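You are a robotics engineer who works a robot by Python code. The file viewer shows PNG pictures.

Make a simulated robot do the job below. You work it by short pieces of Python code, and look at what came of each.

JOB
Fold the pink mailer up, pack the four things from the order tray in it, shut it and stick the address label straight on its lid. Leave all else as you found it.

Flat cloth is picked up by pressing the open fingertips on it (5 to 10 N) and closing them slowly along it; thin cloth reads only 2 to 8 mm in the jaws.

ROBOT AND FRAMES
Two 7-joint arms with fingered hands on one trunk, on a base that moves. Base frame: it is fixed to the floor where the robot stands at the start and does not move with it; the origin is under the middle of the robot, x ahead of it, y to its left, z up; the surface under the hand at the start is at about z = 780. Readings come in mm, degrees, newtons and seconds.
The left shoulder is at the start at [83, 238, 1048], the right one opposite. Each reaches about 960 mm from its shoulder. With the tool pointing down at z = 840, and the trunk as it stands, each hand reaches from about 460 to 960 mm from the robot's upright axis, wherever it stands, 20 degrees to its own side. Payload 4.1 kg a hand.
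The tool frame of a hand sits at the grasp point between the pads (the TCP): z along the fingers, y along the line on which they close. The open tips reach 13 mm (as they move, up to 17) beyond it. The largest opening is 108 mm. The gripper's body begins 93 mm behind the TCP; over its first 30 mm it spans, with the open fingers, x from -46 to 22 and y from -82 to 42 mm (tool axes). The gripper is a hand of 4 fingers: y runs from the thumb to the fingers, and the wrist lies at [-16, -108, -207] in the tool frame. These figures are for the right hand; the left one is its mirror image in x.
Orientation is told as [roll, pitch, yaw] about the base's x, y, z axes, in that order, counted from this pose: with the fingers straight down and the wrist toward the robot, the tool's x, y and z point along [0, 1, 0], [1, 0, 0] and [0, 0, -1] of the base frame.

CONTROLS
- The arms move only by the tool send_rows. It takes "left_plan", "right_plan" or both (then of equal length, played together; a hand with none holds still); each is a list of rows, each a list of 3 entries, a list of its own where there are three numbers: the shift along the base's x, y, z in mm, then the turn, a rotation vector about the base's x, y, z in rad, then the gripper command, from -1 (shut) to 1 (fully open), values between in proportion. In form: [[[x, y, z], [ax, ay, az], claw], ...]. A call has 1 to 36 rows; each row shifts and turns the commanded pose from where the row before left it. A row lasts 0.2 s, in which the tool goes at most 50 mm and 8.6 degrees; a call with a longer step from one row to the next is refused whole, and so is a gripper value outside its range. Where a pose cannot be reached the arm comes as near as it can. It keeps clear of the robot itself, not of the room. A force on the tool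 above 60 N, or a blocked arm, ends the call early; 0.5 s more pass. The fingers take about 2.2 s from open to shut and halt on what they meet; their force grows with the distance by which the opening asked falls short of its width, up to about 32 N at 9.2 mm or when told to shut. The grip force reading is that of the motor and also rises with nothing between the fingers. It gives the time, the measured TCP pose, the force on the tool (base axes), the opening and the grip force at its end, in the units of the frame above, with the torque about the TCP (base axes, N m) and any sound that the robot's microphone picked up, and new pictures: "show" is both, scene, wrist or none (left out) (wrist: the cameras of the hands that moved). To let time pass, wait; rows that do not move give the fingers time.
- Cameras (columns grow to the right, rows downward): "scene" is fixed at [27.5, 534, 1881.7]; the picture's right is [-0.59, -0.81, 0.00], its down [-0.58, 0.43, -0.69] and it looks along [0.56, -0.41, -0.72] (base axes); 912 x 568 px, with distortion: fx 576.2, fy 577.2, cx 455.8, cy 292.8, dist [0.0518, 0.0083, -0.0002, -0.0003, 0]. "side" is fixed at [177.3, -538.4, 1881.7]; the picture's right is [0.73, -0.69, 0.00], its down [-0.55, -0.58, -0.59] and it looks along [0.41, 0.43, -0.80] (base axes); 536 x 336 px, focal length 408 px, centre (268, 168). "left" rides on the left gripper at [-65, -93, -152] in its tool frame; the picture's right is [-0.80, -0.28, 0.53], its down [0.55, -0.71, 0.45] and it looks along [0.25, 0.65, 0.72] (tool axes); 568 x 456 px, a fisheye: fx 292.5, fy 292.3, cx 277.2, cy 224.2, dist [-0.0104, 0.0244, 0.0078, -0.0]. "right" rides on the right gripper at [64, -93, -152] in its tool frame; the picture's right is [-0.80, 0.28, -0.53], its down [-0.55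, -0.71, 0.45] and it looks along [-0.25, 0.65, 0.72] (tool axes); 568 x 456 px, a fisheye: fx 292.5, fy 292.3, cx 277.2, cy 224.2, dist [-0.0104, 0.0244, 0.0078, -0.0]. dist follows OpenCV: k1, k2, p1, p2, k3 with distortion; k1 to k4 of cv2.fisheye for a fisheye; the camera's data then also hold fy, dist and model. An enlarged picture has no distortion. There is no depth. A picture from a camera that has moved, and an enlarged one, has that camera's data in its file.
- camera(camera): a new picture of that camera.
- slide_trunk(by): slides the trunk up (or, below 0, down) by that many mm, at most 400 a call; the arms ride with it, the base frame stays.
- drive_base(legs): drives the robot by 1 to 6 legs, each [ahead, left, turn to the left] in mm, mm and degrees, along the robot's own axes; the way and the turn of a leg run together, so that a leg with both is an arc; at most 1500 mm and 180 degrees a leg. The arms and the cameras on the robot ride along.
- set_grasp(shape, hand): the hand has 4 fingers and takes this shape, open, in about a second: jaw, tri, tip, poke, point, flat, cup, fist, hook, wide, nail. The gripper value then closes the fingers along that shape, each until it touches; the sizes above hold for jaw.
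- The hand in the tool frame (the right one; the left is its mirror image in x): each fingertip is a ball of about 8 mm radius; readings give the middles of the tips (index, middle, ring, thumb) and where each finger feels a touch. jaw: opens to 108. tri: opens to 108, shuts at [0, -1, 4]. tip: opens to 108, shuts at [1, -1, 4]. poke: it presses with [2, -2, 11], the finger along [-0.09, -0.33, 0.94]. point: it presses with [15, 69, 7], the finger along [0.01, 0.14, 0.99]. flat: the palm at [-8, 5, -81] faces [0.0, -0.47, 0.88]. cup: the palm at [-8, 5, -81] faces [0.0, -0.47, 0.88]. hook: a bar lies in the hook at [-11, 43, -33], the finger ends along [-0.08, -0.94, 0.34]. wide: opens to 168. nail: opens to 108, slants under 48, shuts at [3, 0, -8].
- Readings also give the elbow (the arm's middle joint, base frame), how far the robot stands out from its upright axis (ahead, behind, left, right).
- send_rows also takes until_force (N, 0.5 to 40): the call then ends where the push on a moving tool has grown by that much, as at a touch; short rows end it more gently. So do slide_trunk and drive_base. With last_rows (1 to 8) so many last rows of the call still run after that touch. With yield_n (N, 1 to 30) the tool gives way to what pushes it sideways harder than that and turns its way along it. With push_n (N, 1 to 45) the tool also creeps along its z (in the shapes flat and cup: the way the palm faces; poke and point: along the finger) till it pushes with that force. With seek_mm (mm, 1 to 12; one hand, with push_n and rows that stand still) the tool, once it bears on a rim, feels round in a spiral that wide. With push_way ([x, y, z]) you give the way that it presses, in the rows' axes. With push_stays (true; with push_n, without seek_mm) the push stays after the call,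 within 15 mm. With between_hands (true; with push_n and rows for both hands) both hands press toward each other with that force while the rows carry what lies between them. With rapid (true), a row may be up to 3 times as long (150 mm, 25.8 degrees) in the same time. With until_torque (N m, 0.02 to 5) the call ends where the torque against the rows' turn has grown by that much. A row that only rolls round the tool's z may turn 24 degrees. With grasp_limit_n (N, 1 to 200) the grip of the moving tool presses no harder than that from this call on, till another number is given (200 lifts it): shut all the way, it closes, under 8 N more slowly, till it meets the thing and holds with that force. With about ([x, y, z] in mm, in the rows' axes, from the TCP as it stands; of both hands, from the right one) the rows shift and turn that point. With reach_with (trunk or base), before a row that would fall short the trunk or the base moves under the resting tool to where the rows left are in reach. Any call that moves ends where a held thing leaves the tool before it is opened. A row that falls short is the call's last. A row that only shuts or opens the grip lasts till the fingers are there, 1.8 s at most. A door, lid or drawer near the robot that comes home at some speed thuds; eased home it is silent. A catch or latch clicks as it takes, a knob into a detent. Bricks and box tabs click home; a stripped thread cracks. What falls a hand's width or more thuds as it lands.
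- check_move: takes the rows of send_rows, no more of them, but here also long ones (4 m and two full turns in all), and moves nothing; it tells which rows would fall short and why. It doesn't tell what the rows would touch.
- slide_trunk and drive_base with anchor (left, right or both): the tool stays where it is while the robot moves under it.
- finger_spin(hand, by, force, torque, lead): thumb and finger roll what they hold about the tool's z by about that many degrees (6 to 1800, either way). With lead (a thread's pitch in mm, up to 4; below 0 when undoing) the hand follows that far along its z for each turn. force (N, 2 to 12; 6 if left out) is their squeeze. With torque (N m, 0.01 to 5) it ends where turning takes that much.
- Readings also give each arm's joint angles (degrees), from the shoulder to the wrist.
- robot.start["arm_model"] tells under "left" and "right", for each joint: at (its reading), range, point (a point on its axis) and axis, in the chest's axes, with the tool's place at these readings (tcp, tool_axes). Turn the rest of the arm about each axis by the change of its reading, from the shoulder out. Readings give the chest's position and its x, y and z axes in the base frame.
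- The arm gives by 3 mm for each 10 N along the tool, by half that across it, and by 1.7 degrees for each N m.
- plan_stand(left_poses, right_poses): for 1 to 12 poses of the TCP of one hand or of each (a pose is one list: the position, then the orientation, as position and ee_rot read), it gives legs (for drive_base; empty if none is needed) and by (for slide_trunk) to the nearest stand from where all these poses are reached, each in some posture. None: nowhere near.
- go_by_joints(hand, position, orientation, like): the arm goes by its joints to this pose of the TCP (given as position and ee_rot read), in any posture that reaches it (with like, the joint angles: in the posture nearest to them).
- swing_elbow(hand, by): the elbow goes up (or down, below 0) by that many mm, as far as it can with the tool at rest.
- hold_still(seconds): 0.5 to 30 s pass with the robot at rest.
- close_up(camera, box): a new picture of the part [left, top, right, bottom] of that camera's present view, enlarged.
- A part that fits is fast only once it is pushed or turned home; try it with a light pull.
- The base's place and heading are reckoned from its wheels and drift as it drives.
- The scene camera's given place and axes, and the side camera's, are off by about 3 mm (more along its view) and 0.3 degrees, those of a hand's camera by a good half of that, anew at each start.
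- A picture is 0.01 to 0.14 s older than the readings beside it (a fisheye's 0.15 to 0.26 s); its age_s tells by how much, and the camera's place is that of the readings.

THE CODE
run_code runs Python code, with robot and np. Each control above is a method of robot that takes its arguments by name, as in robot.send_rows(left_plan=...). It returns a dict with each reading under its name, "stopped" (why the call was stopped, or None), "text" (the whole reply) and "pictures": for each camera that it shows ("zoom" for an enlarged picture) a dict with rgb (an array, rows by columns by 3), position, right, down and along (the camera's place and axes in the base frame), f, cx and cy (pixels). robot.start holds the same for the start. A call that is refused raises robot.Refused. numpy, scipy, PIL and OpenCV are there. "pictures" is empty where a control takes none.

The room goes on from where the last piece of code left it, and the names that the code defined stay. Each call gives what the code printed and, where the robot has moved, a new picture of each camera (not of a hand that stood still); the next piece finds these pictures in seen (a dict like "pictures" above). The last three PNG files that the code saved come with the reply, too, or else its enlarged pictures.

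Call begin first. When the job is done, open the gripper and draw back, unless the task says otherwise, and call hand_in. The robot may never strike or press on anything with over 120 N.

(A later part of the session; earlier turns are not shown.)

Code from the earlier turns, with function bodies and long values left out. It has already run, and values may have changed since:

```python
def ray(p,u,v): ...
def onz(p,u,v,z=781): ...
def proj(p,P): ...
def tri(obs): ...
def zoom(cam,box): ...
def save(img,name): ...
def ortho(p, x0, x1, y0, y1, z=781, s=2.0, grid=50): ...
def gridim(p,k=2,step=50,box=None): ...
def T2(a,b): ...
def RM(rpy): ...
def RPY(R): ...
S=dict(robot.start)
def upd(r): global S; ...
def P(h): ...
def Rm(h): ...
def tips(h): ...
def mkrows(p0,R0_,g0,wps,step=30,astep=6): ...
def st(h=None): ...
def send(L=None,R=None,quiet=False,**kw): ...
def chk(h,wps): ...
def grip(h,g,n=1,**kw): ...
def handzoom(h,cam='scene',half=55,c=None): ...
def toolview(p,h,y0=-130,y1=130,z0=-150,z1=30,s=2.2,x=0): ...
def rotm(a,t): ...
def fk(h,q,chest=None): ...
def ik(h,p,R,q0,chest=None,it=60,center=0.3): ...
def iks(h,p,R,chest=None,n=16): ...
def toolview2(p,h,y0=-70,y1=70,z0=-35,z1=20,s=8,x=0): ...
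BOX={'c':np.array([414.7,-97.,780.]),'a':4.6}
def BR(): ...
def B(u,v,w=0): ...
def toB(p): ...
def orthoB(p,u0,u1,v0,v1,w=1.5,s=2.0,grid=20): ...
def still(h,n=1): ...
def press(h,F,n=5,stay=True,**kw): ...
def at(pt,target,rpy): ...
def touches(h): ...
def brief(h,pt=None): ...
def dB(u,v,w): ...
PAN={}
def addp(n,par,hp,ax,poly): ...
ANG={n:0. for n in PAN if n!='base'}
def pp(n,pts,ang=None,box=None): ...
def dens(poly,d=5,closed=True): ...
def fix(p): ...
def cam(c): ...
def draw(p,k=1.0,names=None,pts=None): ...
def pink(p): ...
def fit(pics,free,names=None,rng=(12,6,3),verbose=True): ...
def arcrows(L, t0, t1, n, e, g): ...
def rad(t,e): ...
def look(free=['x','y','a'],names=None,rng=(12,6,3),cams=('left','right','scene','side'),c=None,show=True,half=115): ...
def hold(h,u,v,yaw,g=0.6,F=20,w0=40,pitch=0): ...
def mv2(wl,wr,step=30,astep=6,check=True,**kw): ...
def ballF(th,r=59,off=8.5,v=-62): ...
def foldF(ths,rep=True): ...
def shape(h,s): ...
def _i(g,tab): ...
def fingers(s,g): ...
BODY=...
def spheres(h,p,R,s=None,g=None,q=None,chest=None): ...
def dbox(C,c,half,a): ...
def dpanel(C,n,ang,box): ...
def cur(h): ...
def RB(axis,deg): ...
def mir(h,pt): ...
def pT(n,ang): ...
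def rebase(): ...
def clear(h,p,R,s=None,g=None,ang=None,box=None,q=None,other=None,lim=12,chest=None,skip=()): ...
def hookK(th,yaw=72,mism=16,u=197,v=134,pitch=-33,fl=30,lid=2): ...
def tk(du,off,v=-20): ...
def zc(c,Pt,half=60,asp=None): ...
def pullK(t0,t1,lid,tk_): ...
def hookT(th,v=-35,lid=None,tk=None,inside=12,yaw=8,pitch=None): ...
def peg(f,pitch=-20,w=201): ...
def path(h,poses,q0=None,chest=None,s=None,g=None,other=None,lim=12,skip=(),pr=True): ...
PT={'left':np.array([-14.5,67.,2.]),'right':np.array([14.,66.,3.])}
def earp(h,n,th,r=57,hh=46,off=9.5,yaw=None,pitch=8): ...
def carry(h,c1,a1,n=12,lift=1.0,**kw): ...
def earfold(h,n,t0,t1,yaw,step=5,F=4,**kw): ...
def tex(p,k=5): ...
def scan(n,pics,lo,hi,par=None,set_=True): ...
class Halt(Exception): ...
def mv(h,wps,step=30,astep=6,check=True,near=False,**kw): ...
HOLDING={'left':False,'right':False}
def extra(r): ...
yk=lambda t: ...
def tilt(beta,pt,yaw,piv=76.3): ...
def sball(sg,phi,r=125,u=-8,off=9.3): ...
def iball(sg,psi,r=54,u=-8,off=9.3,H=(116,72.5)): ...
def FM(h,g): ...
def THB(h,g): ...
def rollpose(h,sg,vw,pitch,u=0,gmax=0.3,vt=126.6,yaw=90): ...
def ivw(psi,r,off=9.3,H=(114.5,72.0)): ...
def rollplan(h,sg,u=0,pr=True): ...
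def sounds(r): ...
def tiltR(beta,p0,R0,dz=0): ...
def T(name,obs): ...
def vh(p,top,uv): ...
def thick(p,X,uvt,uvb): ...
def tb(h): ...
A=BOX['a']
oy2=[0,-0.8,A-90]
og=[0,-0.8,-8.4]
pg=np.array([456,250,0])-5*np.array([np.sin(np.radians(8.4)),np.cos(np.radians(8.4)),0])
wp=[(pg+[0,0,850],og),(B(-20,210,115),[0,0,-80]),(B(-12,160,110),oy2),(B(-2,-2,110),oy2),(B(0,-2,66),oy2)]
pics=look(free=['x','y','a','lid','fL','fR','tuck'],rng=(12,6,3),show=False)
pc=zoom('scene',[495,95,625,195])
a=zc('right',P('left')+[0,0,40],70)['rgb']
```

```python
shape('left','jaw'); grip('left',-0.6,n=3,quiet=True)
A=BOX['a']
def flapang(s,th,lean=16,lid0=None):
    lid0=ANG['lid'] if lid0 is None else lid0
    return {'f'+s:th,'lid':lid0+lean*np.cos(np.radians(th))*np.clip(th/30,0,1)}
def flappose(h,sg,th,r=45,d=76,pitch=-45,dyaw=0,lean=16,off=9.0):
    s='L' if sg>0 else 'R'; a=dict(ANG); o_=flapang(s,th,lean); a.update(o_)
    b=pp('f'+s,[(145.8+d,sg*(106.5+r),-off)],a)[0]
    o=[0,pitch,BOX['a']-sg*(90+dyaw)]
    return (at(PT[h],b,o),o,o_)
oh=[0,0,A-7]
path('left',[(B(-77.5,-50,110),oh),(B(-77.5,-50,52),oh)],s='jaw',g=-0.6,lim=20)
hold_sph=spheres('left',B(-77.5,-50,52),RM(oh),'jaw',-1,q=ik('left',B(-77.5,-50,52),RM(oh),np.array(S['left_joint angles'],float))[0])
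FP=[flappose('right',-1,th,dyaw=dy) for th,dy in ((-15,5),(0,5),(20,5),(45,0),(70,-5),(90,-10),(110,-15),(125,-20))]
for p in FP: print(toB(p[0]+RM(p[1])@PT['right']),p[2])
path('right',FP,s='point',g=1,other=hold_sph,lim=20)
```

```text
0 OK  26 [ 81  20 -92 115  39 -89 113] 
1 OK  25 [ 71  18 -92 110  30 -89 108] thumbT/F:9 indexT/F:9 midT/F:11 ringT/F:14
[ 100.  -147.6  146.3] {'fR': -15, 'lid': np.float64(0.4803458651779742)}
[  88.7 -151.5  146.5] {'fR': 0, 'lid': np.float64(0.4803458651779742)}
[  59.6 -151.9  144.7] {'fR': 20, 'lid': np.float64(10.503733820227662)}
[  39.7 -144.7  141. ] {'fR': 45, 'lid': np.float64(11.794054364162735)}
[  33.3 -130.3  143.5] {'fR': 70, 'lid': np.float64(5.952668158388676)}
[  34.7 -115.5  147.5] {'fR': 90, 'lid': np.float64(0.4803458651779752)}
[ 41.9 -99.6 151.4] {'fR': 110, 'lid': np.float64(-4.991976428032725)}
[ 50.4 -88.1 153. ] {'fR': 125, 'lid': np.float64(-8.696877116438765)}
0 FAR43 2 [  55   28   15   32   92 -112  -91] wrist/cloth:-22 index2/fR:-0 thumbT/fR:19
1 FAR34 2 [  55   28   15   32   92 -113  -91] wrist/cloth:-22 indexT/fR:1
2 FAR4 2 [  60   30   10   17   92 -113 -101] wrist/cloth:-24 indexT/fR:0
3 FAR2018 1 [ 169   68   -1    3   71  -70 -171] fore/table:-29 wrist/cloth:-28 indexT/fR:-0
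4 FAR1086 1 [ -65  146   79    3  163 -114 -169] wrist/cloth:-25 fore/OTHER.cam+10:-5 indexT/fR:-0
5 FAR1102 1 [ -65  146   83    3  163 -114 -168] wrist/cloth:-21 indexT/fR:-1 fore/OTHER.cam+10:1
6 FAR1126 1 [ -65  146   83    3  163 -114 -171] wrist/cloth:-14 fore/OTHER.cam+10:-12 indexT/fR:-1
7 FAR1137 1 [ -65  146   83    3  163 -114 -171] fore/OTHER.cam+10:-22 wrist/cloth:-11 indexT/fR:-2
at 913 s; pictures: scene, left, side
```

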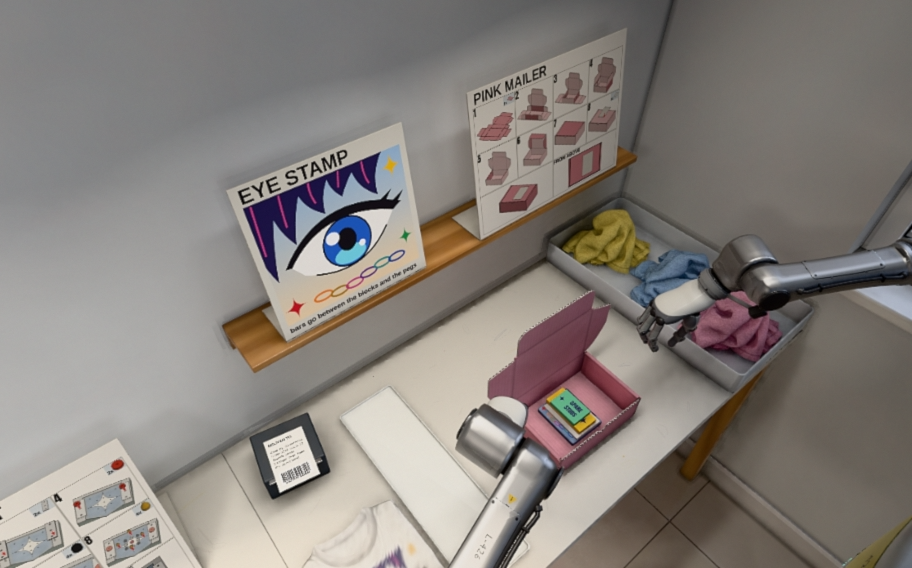

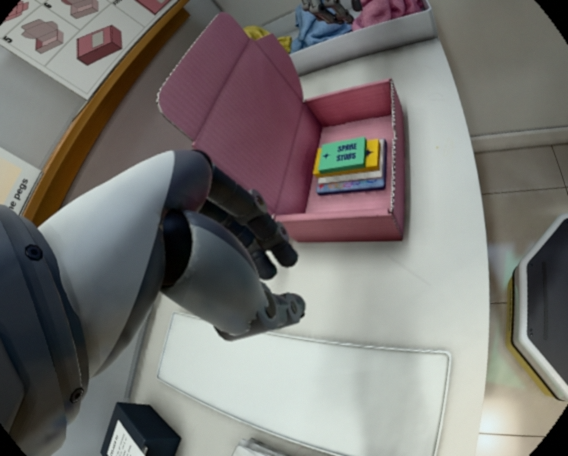

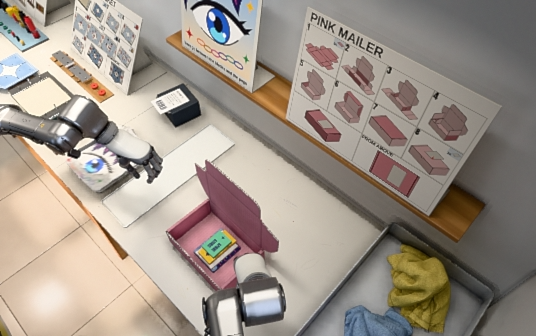

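```python
def flappose(h,sg,th,r=45,d=76,pitch=-15,yaw=80,roll=0,lean=16,off=9.0):
    s='L' if sg>0 else 'R'; a=dict(ANG); o_=flapang(s,th,lean); a.update(o_)
    b=pp('f'+s,[(145.8+d,sg*(106.5+r),-off)],a)[0]
    o=[sg*roll,pitch,BOX['a']-sg*yaw]
    return (at(PT[h],b,o),o,o_)
for pitch,roll,yaws in [(-15,-8,(85,85,85,80,75,70,60,55)),(-10,-12,(75,75,75,70,65,60,55,50))]:
    FP=[flappose('right',-1,th,pitch=pitch,yaw=y,roll=roll) for th,y in zip((-15,0,20,45,70,90,110,125),yaws)]
    print(pitch,roll); path('right',FP,s='point',g=1,other=hold_sph,lim=20)
```

```text
-15 -8
0 OK  23 [ 60  42 -34  49 111 -91 -72] index1/fR:-1 thumbT/fR:15
1 OK  24 [ 58  44 -33  54 112 -90 -70] indexT/fR:1 thumbT/fR:18
2 OK  27 [ 52  49 -32  66 114 -87 -66] indexT/fR:0
3 OK  33 [ 45  52 -28  79 111 -81 -57] indexT/fR:1
4 OK  39 [ 40  53 -25  88 108 -76 -48] indexT/fR:1
5 OK  44 [ 37  53 -24  95 103 -71 -41] indexT/fR:1
6 OK  39 [ 34  55 -25 104  94 -61 -26] indexT/fR:1
7 OK  36 [ 34  55 -28 108  88 -57 -17] indexT/fR:1
-10 -12
0 OK  30 [ 56  47 -35  62 110 -84 -56] index1/fR:-3 thumbT/fR:12
1 OK  31 [ 54  49 -34  66 110 -84 -54] indexT/fR:0 thumbT/fR:15
2 OK  33 [ 49  52 -33  76 110 -82 -51] indexT/fR:0
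3 OK  39 [ 43  55 -29  87 107 -76 -42] indexT/fR:1
4 OK  44 [ 39  56 -28  95 103 -71 -33] indexT/fR:1
5 OK  42 [ 37  57 -28 101  99 -66 -25] indexT/fR:1
6 OK  38 [ 37  58 -31 106  93 -61 -16] indexT/fR:1
7 OK  35 [ 38  58 -33 109  87 -56  -7] indexT/fR:1
at 913 s; pictures: none, as the robot has not moved
```

```python
FP=[flappose('right',-1,th,pitch=-15,yaw=y,roll=-6) for th,y in zip((-15,0,20,45,70,90,110,125),(85,85,85,80,75,70,60,55))]
o0=FP[0][1]
mv('right',[(B(-10,-270,200),[0,-5,A+75])],quiet=True)
shape('right','point')
pre=[(at(PT['right'],B(40,-205,175),o0),o0),(at(PT['right'],B(102,-200,160),o0),o0)]
path('right',pre,s='point',g=1,lim=20)
mv('right',pre,quiet=True)
mv('left',[(B(-70,100,150),[0,0,A-25],-0.6),(B(-77.5,-50,110),oh,-0.6)],quiet=True)
mv('left',[(B(-77.5,-50,52),oh)],step=6,until_force=3,quiet=True); brief('left')
grip('left',-1,n=2,grasp_limit_n=28,quiet=True); HOLDING['left']=True; brief('left')
press('left',12,quiet=True); brief('left')
pics=look(free=['x','y','a','lid','fL','fR'],rng=(12,6,3)); A=BOX['a']
```

```text
0 OK  25 [ 50  56 -30  70 117 -89 -67] 
1 OK  19 [ 62  44 -33  42 111 -95 -78] 
L B [-76.8 -52.   52.3] F [ 0.4 -0.   0.6] touch None w 20.6
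L B [-77.6 -51.5  53.8] F [ 0.7 -0.4 -0.5] touch [[-75.3, -59.1, 49.5], [-75.0, -42.6, 49.7], [-75.0, -25.1, 54.3], [-77.9, -52.1, 51.2]] w 0.0
L B [-77.3 -50.6  51.9] F [ 1.1  2.1 11.3] touch [[-75.8, -59.6, 47.4], [-75.1, -41.5, 48.2], [-76.5, -24.3, 51.9], [-78.2, -51.7, 49.2]] w 0.0
fit {'x': 422.2, 'y': -67.0, 'a': 1.6, 'lid': 0.4, 'fL': -7.3, 'fR': -0.6} n 898 med 0.55
at 928 s; pictures: scene, right, left, side, a.png, b.png, c.png
```

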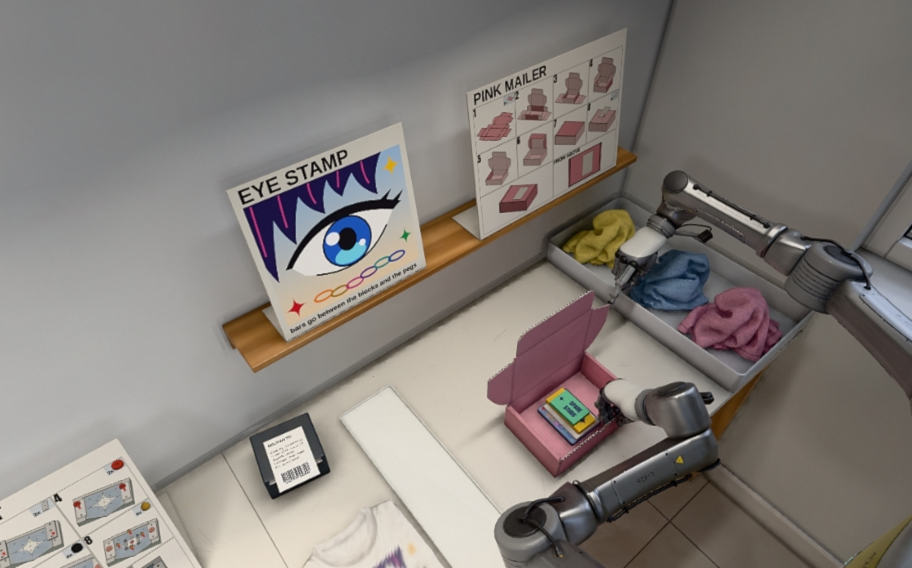

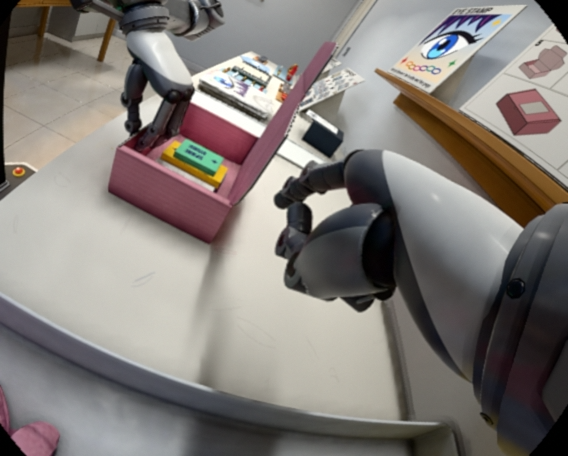

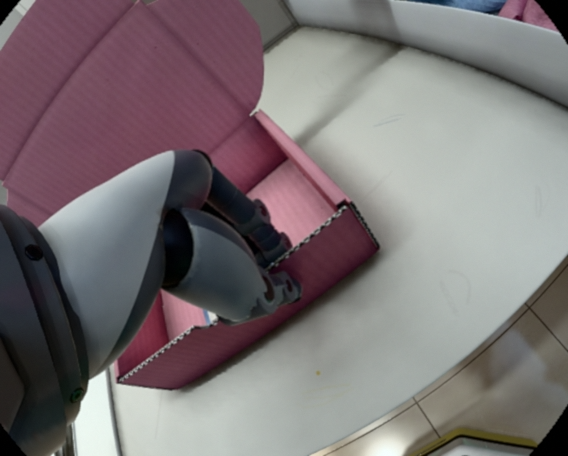

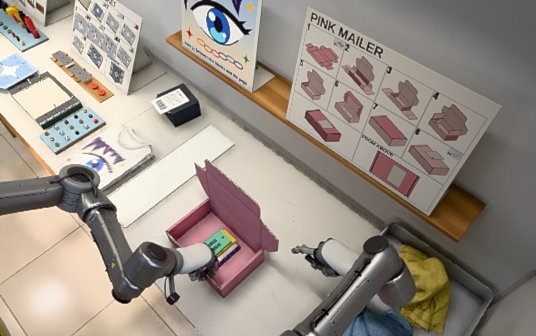

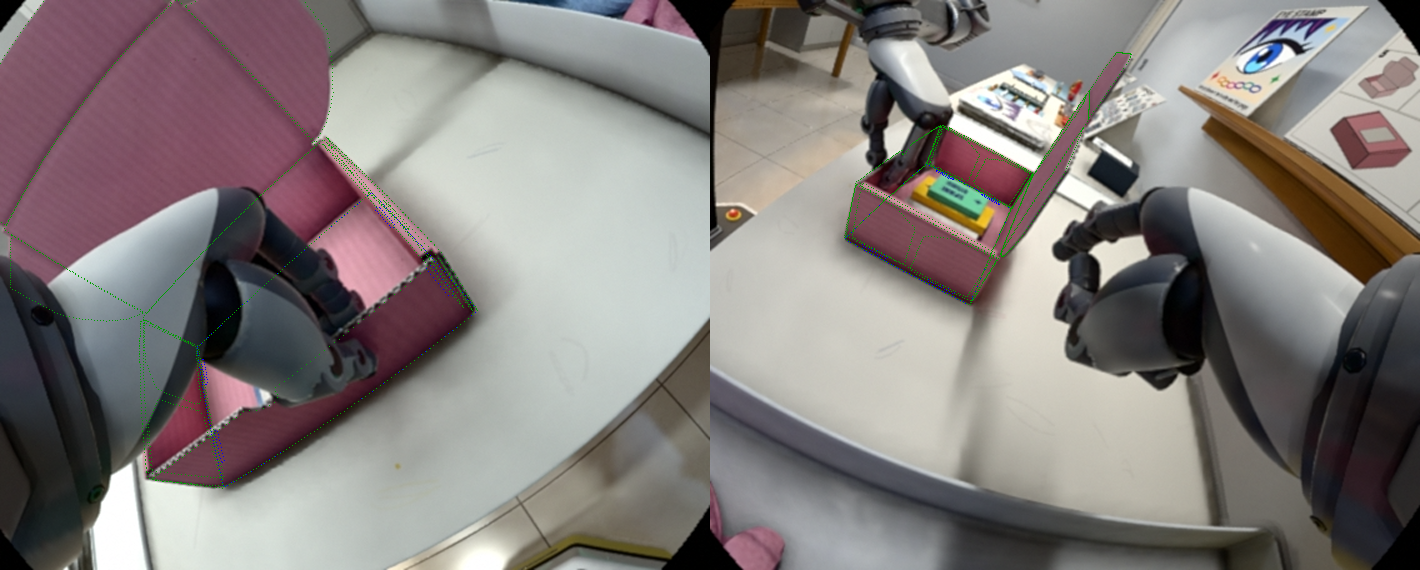

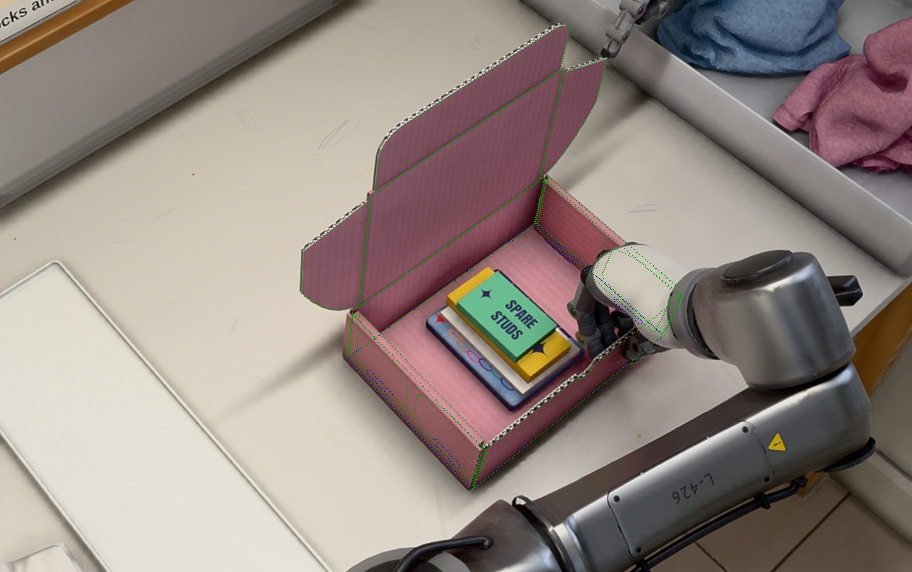

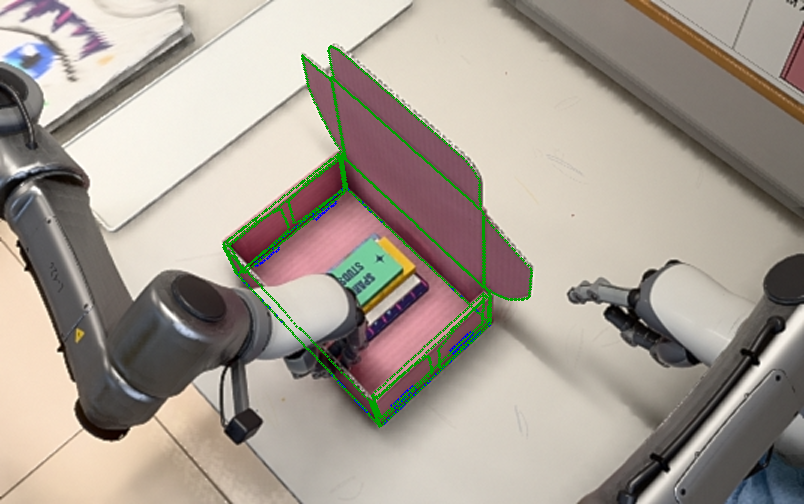

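```python
FP=[flappose('right',-1,th,pitch=-15,yaw=y,roll=-6) for th,y in zip((-15,0,20,45,70,90,110,125),(85,85,85,80,75,70,60,55))]
mv('right',[FP[0][:2]],step=8,until_force=3,quiet=True)
for p in FP[1:5]:
    r=mv('right',[p[:2]],step=4,astep=2,until_force=6,quiet=True); brief('right',PT['right'])
    if r['stopped']: break
ANG.update(fR=70,lid=6)
pics=look(free=['x','y','a','lid','fR'],rng=(20,10,5,3),c=B(50,-60,130),half=90)
```

```text
R B [  89.2 -150.4  148.2] F [-0.4 -0.1  0. ] touch None w 0.0
R B [  60.8 -153.3  144.1] F [2.6 0.7 0.5] touch [[56.7, -147.2, 141.4], None, None, None] w 0.0
R B [  39.4 -144.7  139.2] F [ 2.  -3.1  0.2] touch [[35.6, -138.1, 134.3], None, None, None] w 0.0
R B [  32.9 -130.7  144.5] F [ 0.1 -1.6 -0.3] touch [[29.8, -122.9, 140.1], None, None, None] w 0.0
fit {'x': 421.9, 'y': -67.7, 'a': 1.7, 'lid': 9.8, 'fR': 70.1} n 725 med 0.53
at 937 s; pictures: scene, right, side, a.png, b.png, c.png
```

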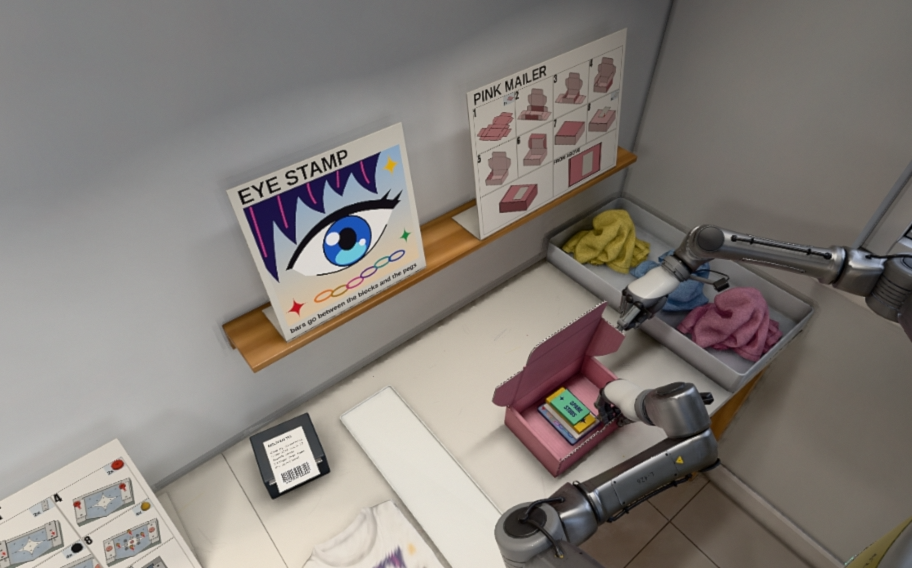

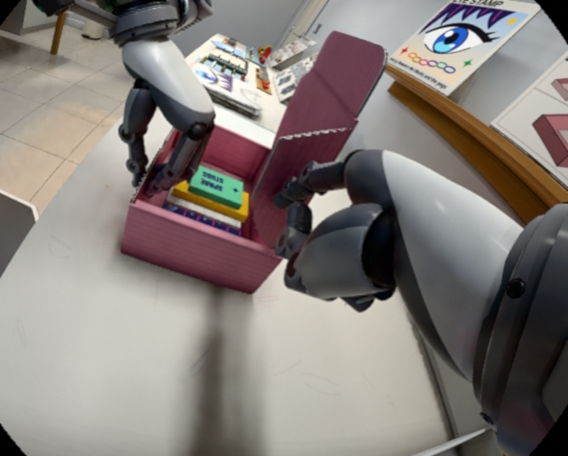

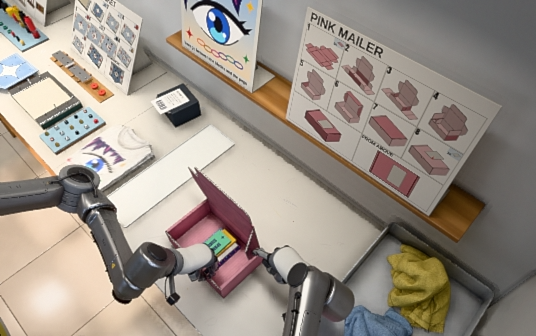

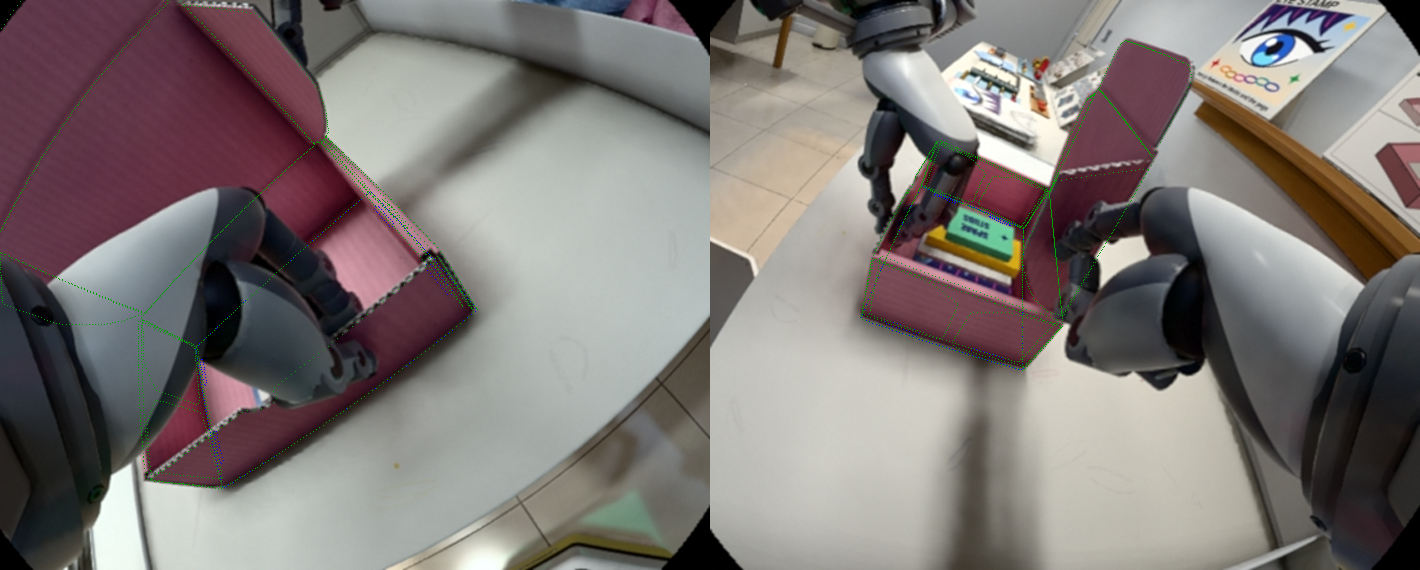

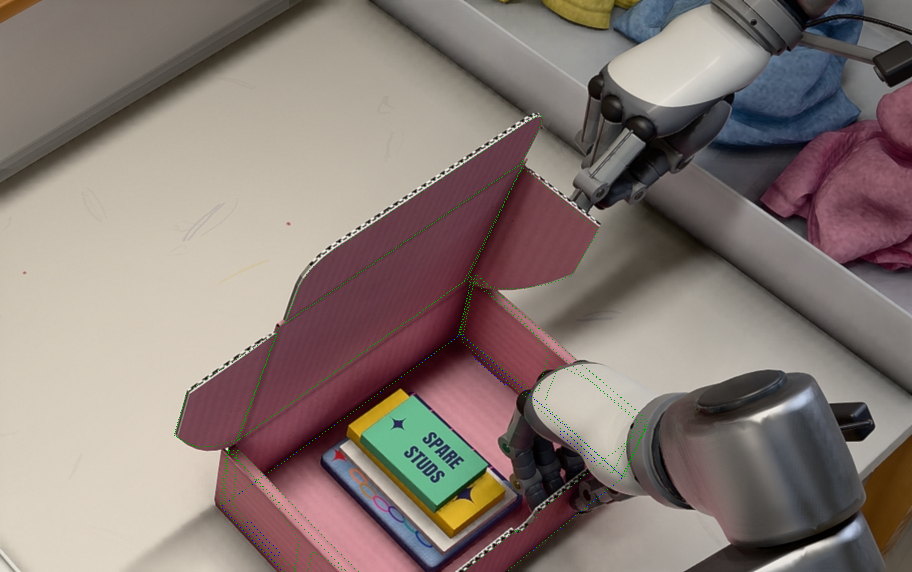

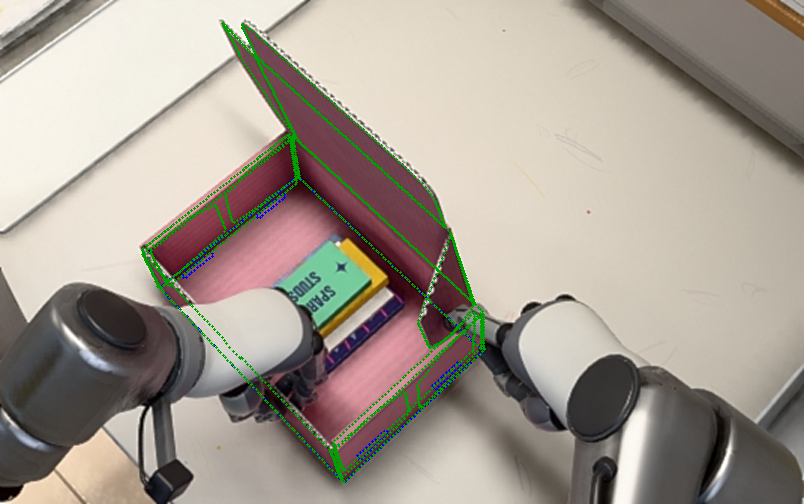

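```python
ANG.update(lid=3.0)
FP2=[flappose('right',-1,th,pitch=-15,yaw=y,roll=-6,r=46) for th,y in zip((90,105,115,122),(70,62,58,55))]
for p in FP2:
    r=mv('right',[p[:2]],step=4,astep=2,until_force=6,quiet=True); brief('right',PT['right'])
    if r['stopped']: break
ANG.update(fR=122,lid=-4)
pics=look(free=['lid','fR'],rng=(20,10,5,3),c=B(50,-60,130),half=90,show=False); save(draw(pics['scene'],1),'a.png')
ANG.update(lid=3.0)
back=[flappose('right',-1,th,pitch=-15,yaw=y,roll=-6,r=46,lean=l) for th,y,l in zip((110,100,90,80,65),(58,60,62,65,65),(10,4,0,0,0))]
mv('right',[p[:2] for p in back],step=4,astep=2,quiet=True); brief('right',PT['right'])
ANG.update(fR=88,lid=2)
pics=look(free=['lid','fR'],rng=(20,10,5,3),c=B(50,-60,130),half=90,show=False); save(draw(pics['scene'],1),'b.png'); save(np.hstack([draw(pics['left'],1.25),draw(pics['right'],1.25)]),'c.png')
```

```text
R B [  29.9 -113.2  146.1] F [ 0.4 -2.2 -0.8] touch [[27.0, -104.3, 142.8], None, None, None] w 0.0
R B [  35.7 -104.3  149.1] F [-0.6 -2.2  0.4] touch [[34.7, -96.7, 145.4], None, None, None] w 103.7
R B [ 39.8 -96.4 151.8] F [-0.5 -2.8  0.2] touch [[42.3, -90.7, 147.3], None, None, None] w 103.7
R B [ 45.  -89.7 150.9] F [-0.4 -3.   0.1] touch [[53.1, -85.2, 146.1], None, None, None] w 0.0
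fit {'lid': -0.4, 'fR': 130.4} n 695 med 0.67
R B [  37.9 -131.6  143.3] F [0.2 0.7 0.4] touch None w 103.6
fit {'lid': 2.6, 'fR': 88.5} n 769 med 0.6
at 946 s; pictures: scene, right, side, a.png, b.png, c.png
```

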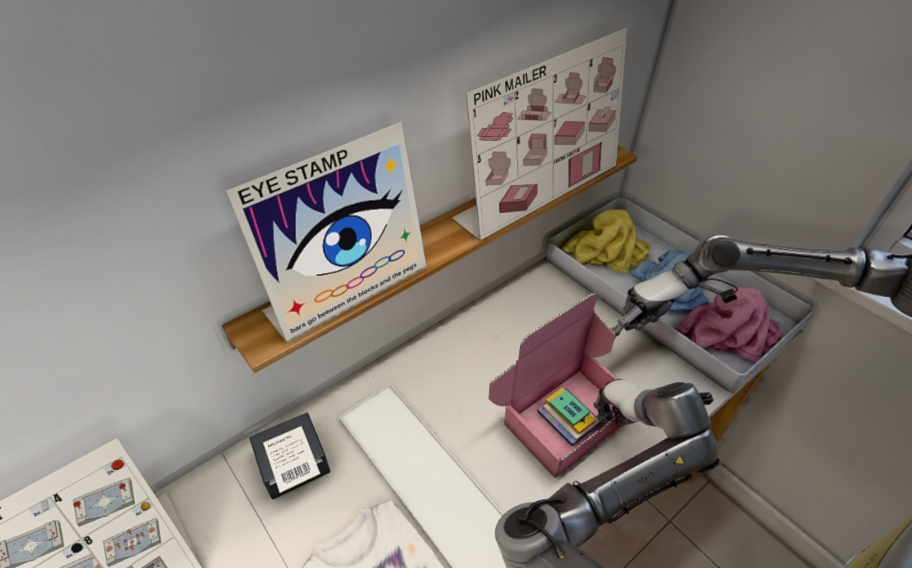

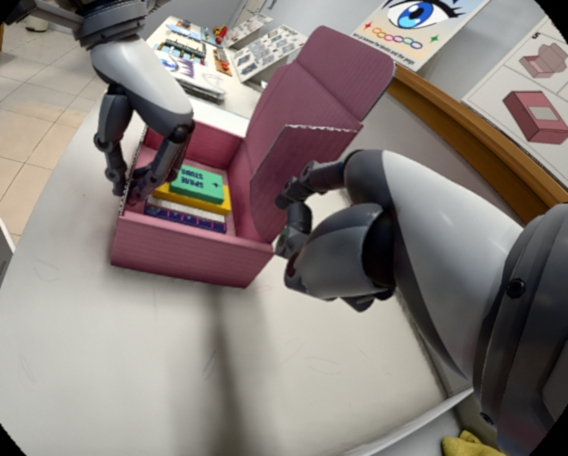

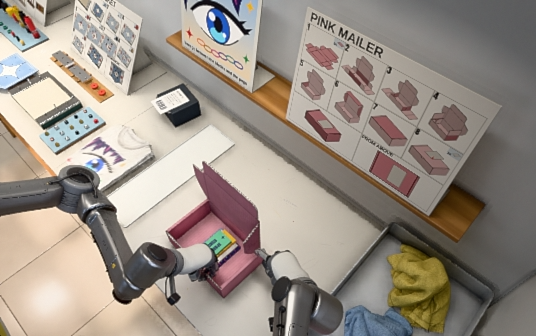

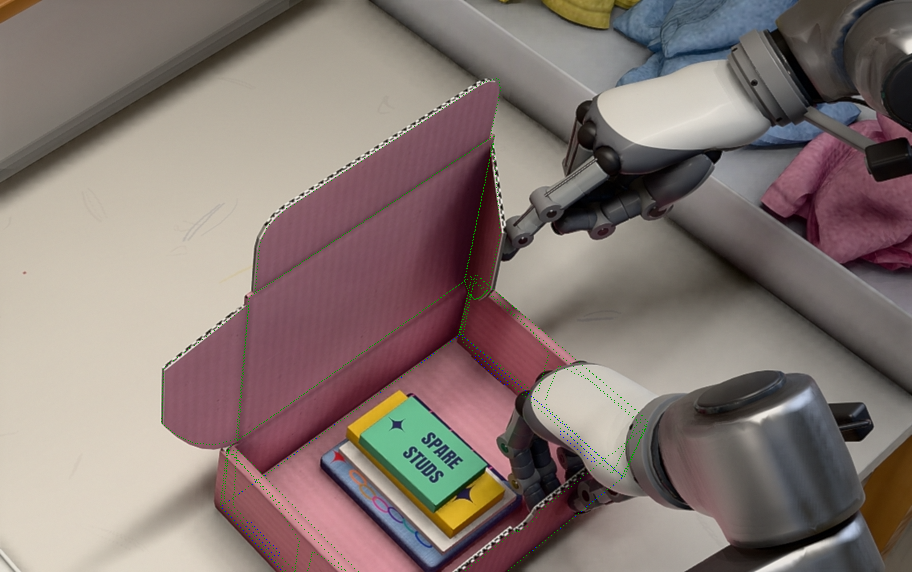

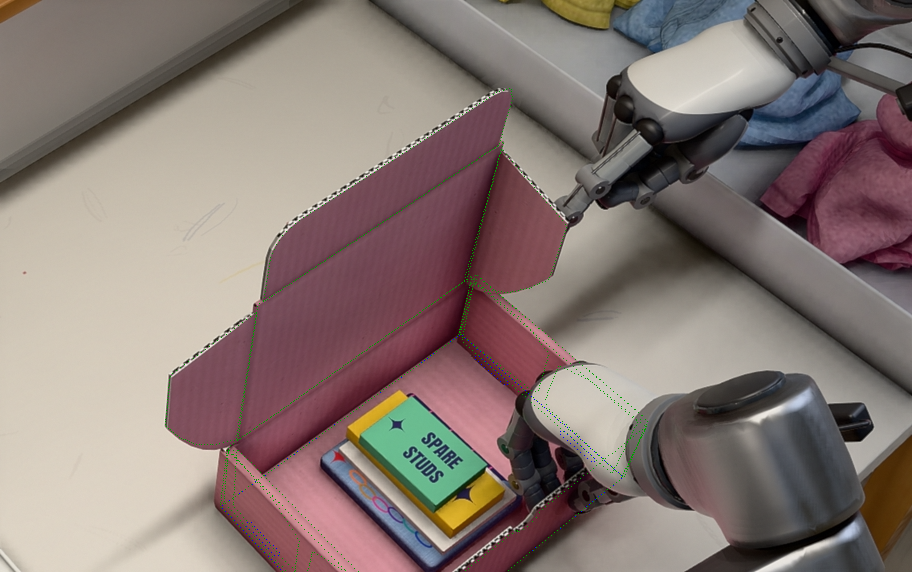

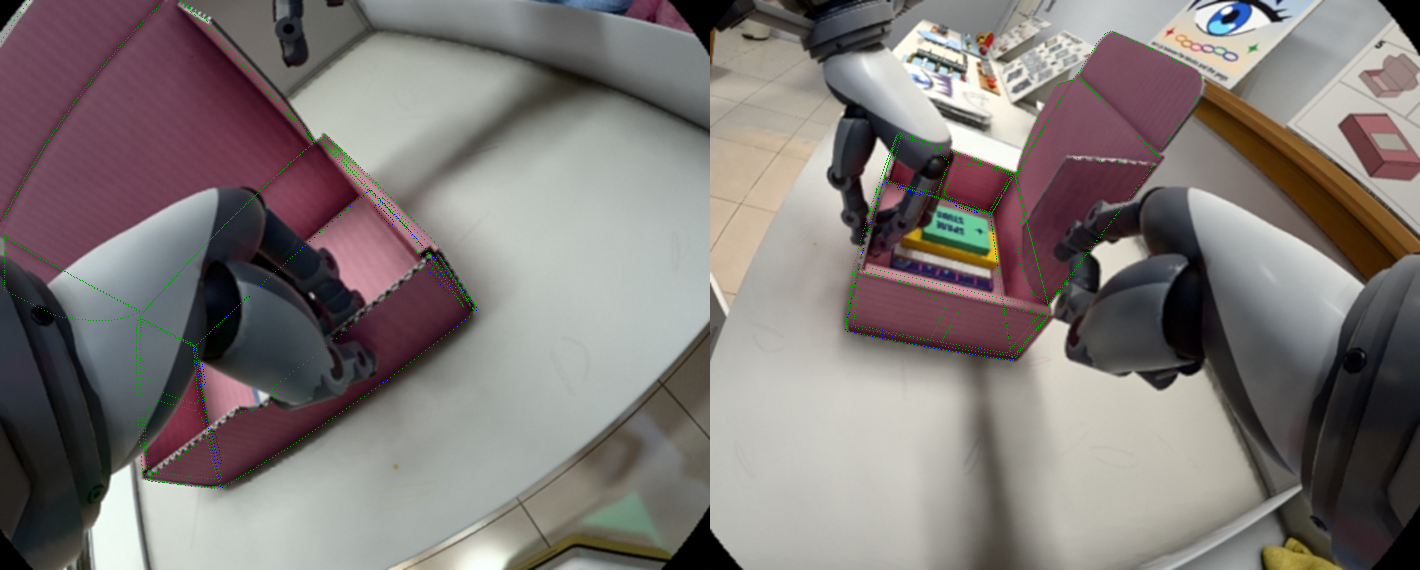

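```python
HOLDING['left']=False
mv('right',[(P('right')+np.array(dB(-10,-50,20)),None)],quiet=True)
grip('left',-0.6,n=3,grasp_limit_n=200,quiet=True)
mv('left',[(B(-77.5,-50,115),oh)],step=10,quiet=True)
mv('left',[(B(-70,100,150),[0,0,A-25]),(B(-20,280,200),[0,-5,A-70])],quiet=True)
shape('left','point'); shape('right','jaw'); grip('right',-0.6,n=3,quiet=True)
ohr=[0,0,A+6]
path('right',[(B(-80,-150,150),[0,0,A+30]),(B(-77.5,48,112),ohr),(B(-77.5,48,52),ohr)],s='jaw',g=-0.6,lim=20,other=cur('left'))
FPL=[flappose('left',1,th,pitch=-15,yaw=y,roll=-6) for th,y in zip((-22,-7,20,45,70,90,110,122),(85,85,85,80,75,70,60,55))]
hs=spheres('right',B(-77.5,48,52),RM(ohr),'jaw',-1,q=ik('right',B(-77.5,48,52),RM(ohr),np.array(S['right_joint angles'],float))[0])
o0=FPL[0][1]
pre=[(at(PT['left'],B(40,215,175),o0),o0),(at(PT['left'],B(110,200,160),o0),o0)]
path('left',pre+FPL,s='point',g=1,lim=20,other=hs)
```

```text
0 OK  6 [ 49  77 -65 138  44 -54  53] 
1 OK  12 [ 69  41 -88 131  30 -88 102] 
2 OK  18 [ 57  37 -85 125  20 -88  95] thumbT/F:9 indexT/F:9 midT/F:11 ringT/F:14
0 OK  39 [ 46  51 -30  90 109 -76 -48] 
1 OK  34 [ 55  42 -32  68 106 -80 -57] 
2 OK  38 [ 54  38 -33  73 103 -76 -52] index1/fL:-5 thumbT/fL:13
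3 OK  39 [ 52  40 -33  76 103 -76 -51] indexT/fL:-1 thumbT/fL:16
4 OK  42 [ 48  43 -33  86 103 -73 -47] indexT/fL:-1
5 OK  47 [ 43  46 -33  97  98 -66 -38] indexT/fL:-0
6 OK  40 [ 41  48 -35 104  93 -61 -28] indexT/fL:0
7 OK  35 [ 41  49 -38 108  86 -56 -18] indexT/fL:1
8 OK  29 [ 41  50 -43 115  70 -49   2] indexT/fL:1
9 OK  27 [ 41  49 -46 117  61 -48  13] indexT/fL:0
at 960 s; pictures: scene, right, left, side
```

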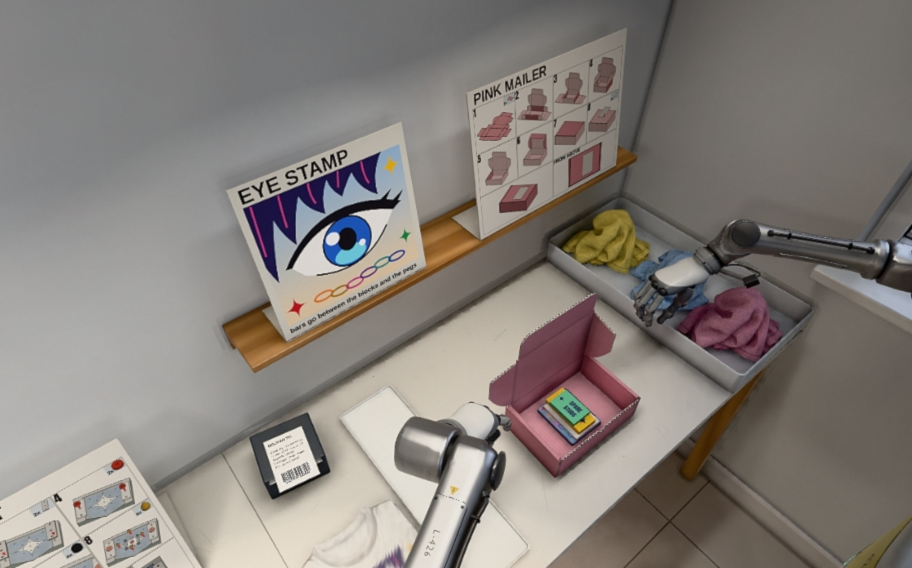

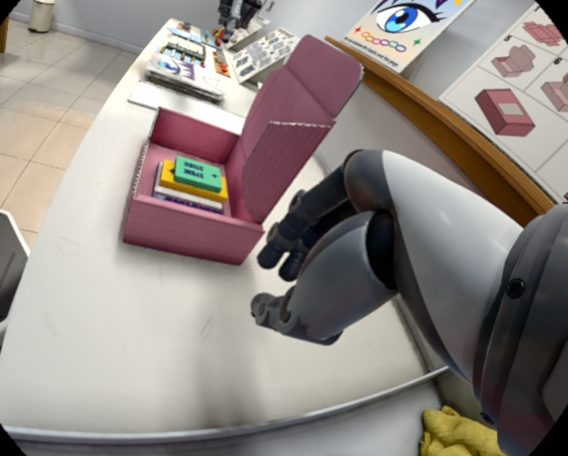

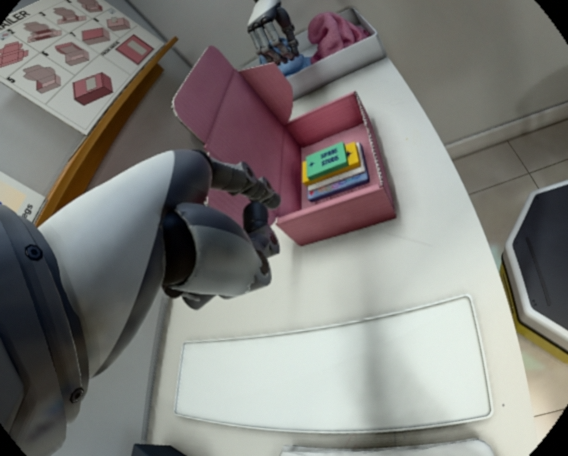

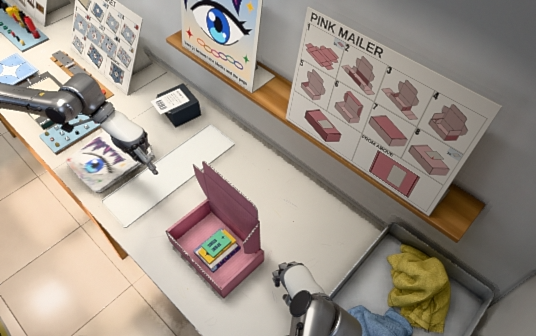

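```python
wp=[(B(-55,-180,125),[0,0,A+50]),(B(-72,-50,112),[0,0,A+25]),(B(-77.5,48,108),ohr)]
w=path('right',wp,s='jaw',g=-0.6,lim=25,other=cur('left'))
mv('left',pre,quiet=True)
mv('right',wp,quiet=True)
mv('right',[(B(-77.5,48,52),ohr)],step=6,until_force=3,quiet=True); brief('right')
grip('right',-1,n=2,grasp_limit_n=28,quiet=True); HOLDING['right']=True; brief('right')
press('right',12,quiet=True); brief('right')
pics=look(free=['x','y','a','lid','fL','fR'],rng=(12,6,3)); A=BOX['a']
```

```text
0 OK  16 [ 50  78 -64 127  69 -42  14] 
1 OK  9 [ 51  57 -71 135  31 -70  66] 
2 OK  13 [ 68  40 -87 131  29 -88 101] 
R B [-79.9  45.2  51.8] F [0.4 0.2 0.3] touch None w 22.6
R B [-79.5  44.8  51.6] F [-1.  -1.2 -0.5] touch [[-75.4, 54.8, 48.0], [-78.4, 35.0, 48.8], [-80.7, 17.8, 51.7], [-81.2, 45.3, 49.5]] w 1.0
R B [-78.3  46.1  49.5] F [-2.2 -1.  12.1] touch [[-75.0, 55.3, 45.8], [-77.5, 37.2, 47.1], [-80.1, 19.7, 49.9], [-79.3, 45.9, 47.4]] w 0.5
fit {'x': 416.6, 'y': -71.0, 'a': -4.1, 'lid': 3.3, 'fL': -3.4, 'fR': 79.0} n 629 med 0.67
at 972 s; pictures: scene, right, left, side, a.png, b.png, c.png
```

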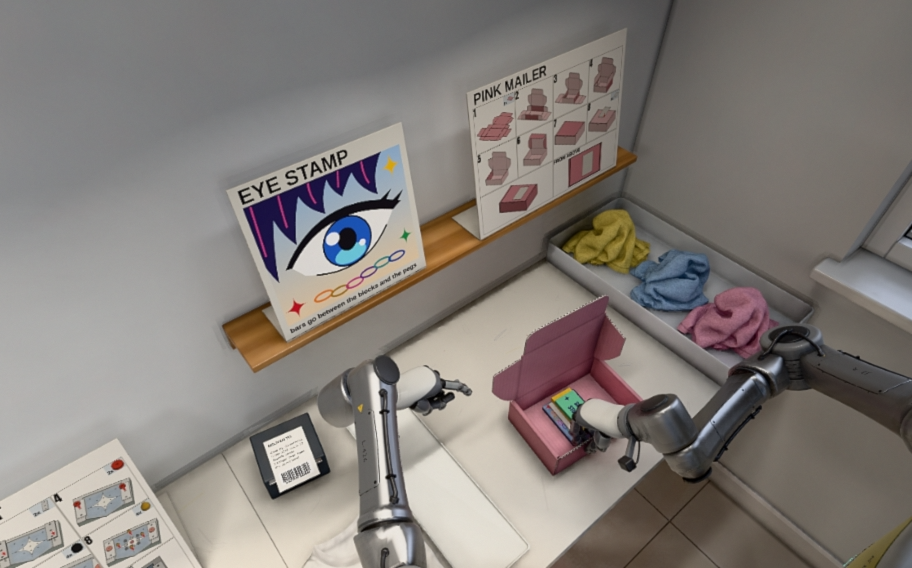

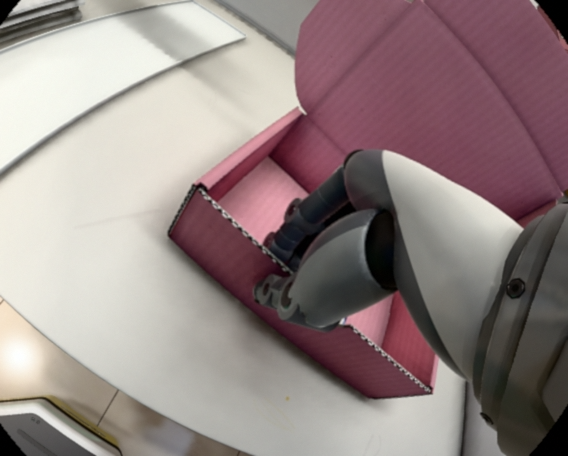

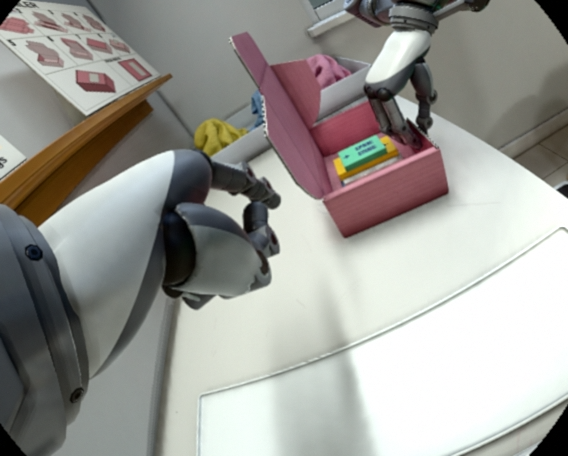

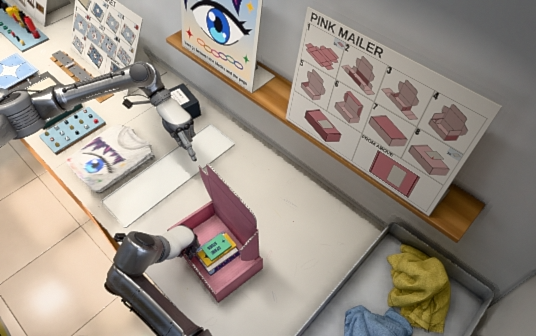

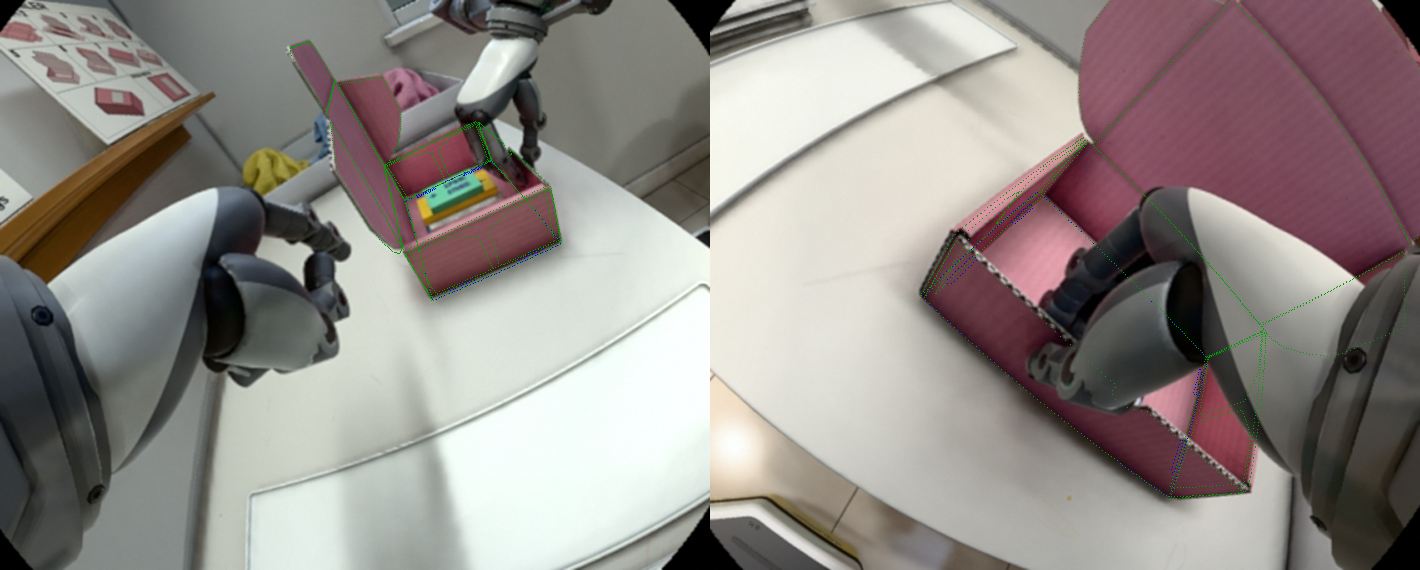

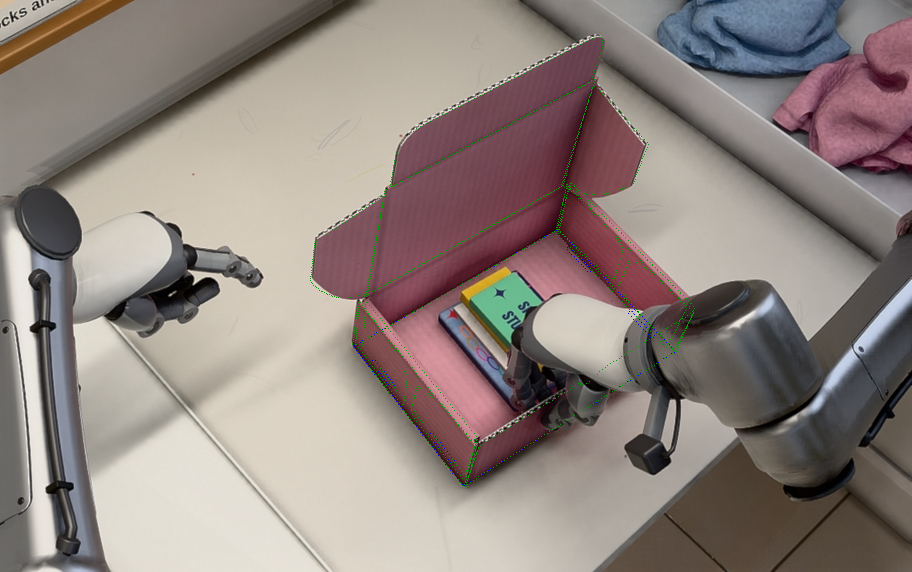

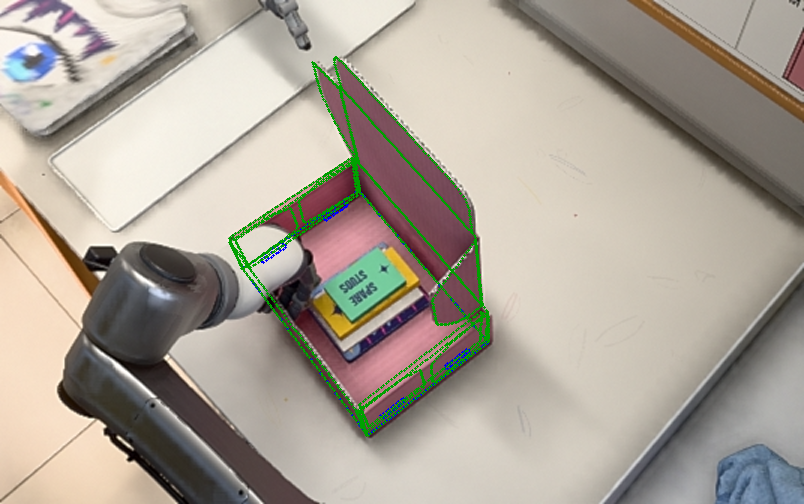

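```python
pics=look(free=['x','y','a','lid','fL','fR'],rng=(6,4,3,2),c=B(50,-20,130),half=100,show=False)
z=zc('side',pp('fR',[(260,-140,0)])[0],22); z2=zc('scene',pp('fR',[(260,-140,0)])[0],35); z3=zc('left',pp('fR',[(260,-140,0)])[0],50)
save(draw(z,1.7),'a.png'); save(draw(z2,1),'b.png'); save(draw(z3,1.5),'c.png')
```

```text
fit {'x': 416.6, 'y': -71.0, 'a': -4.1, 'lid': 3.3, 'fL': -3.2, 'fR': 82.7} n 546 med 0.63
at 972 s; pictures: a.png, b.png, c.png
```

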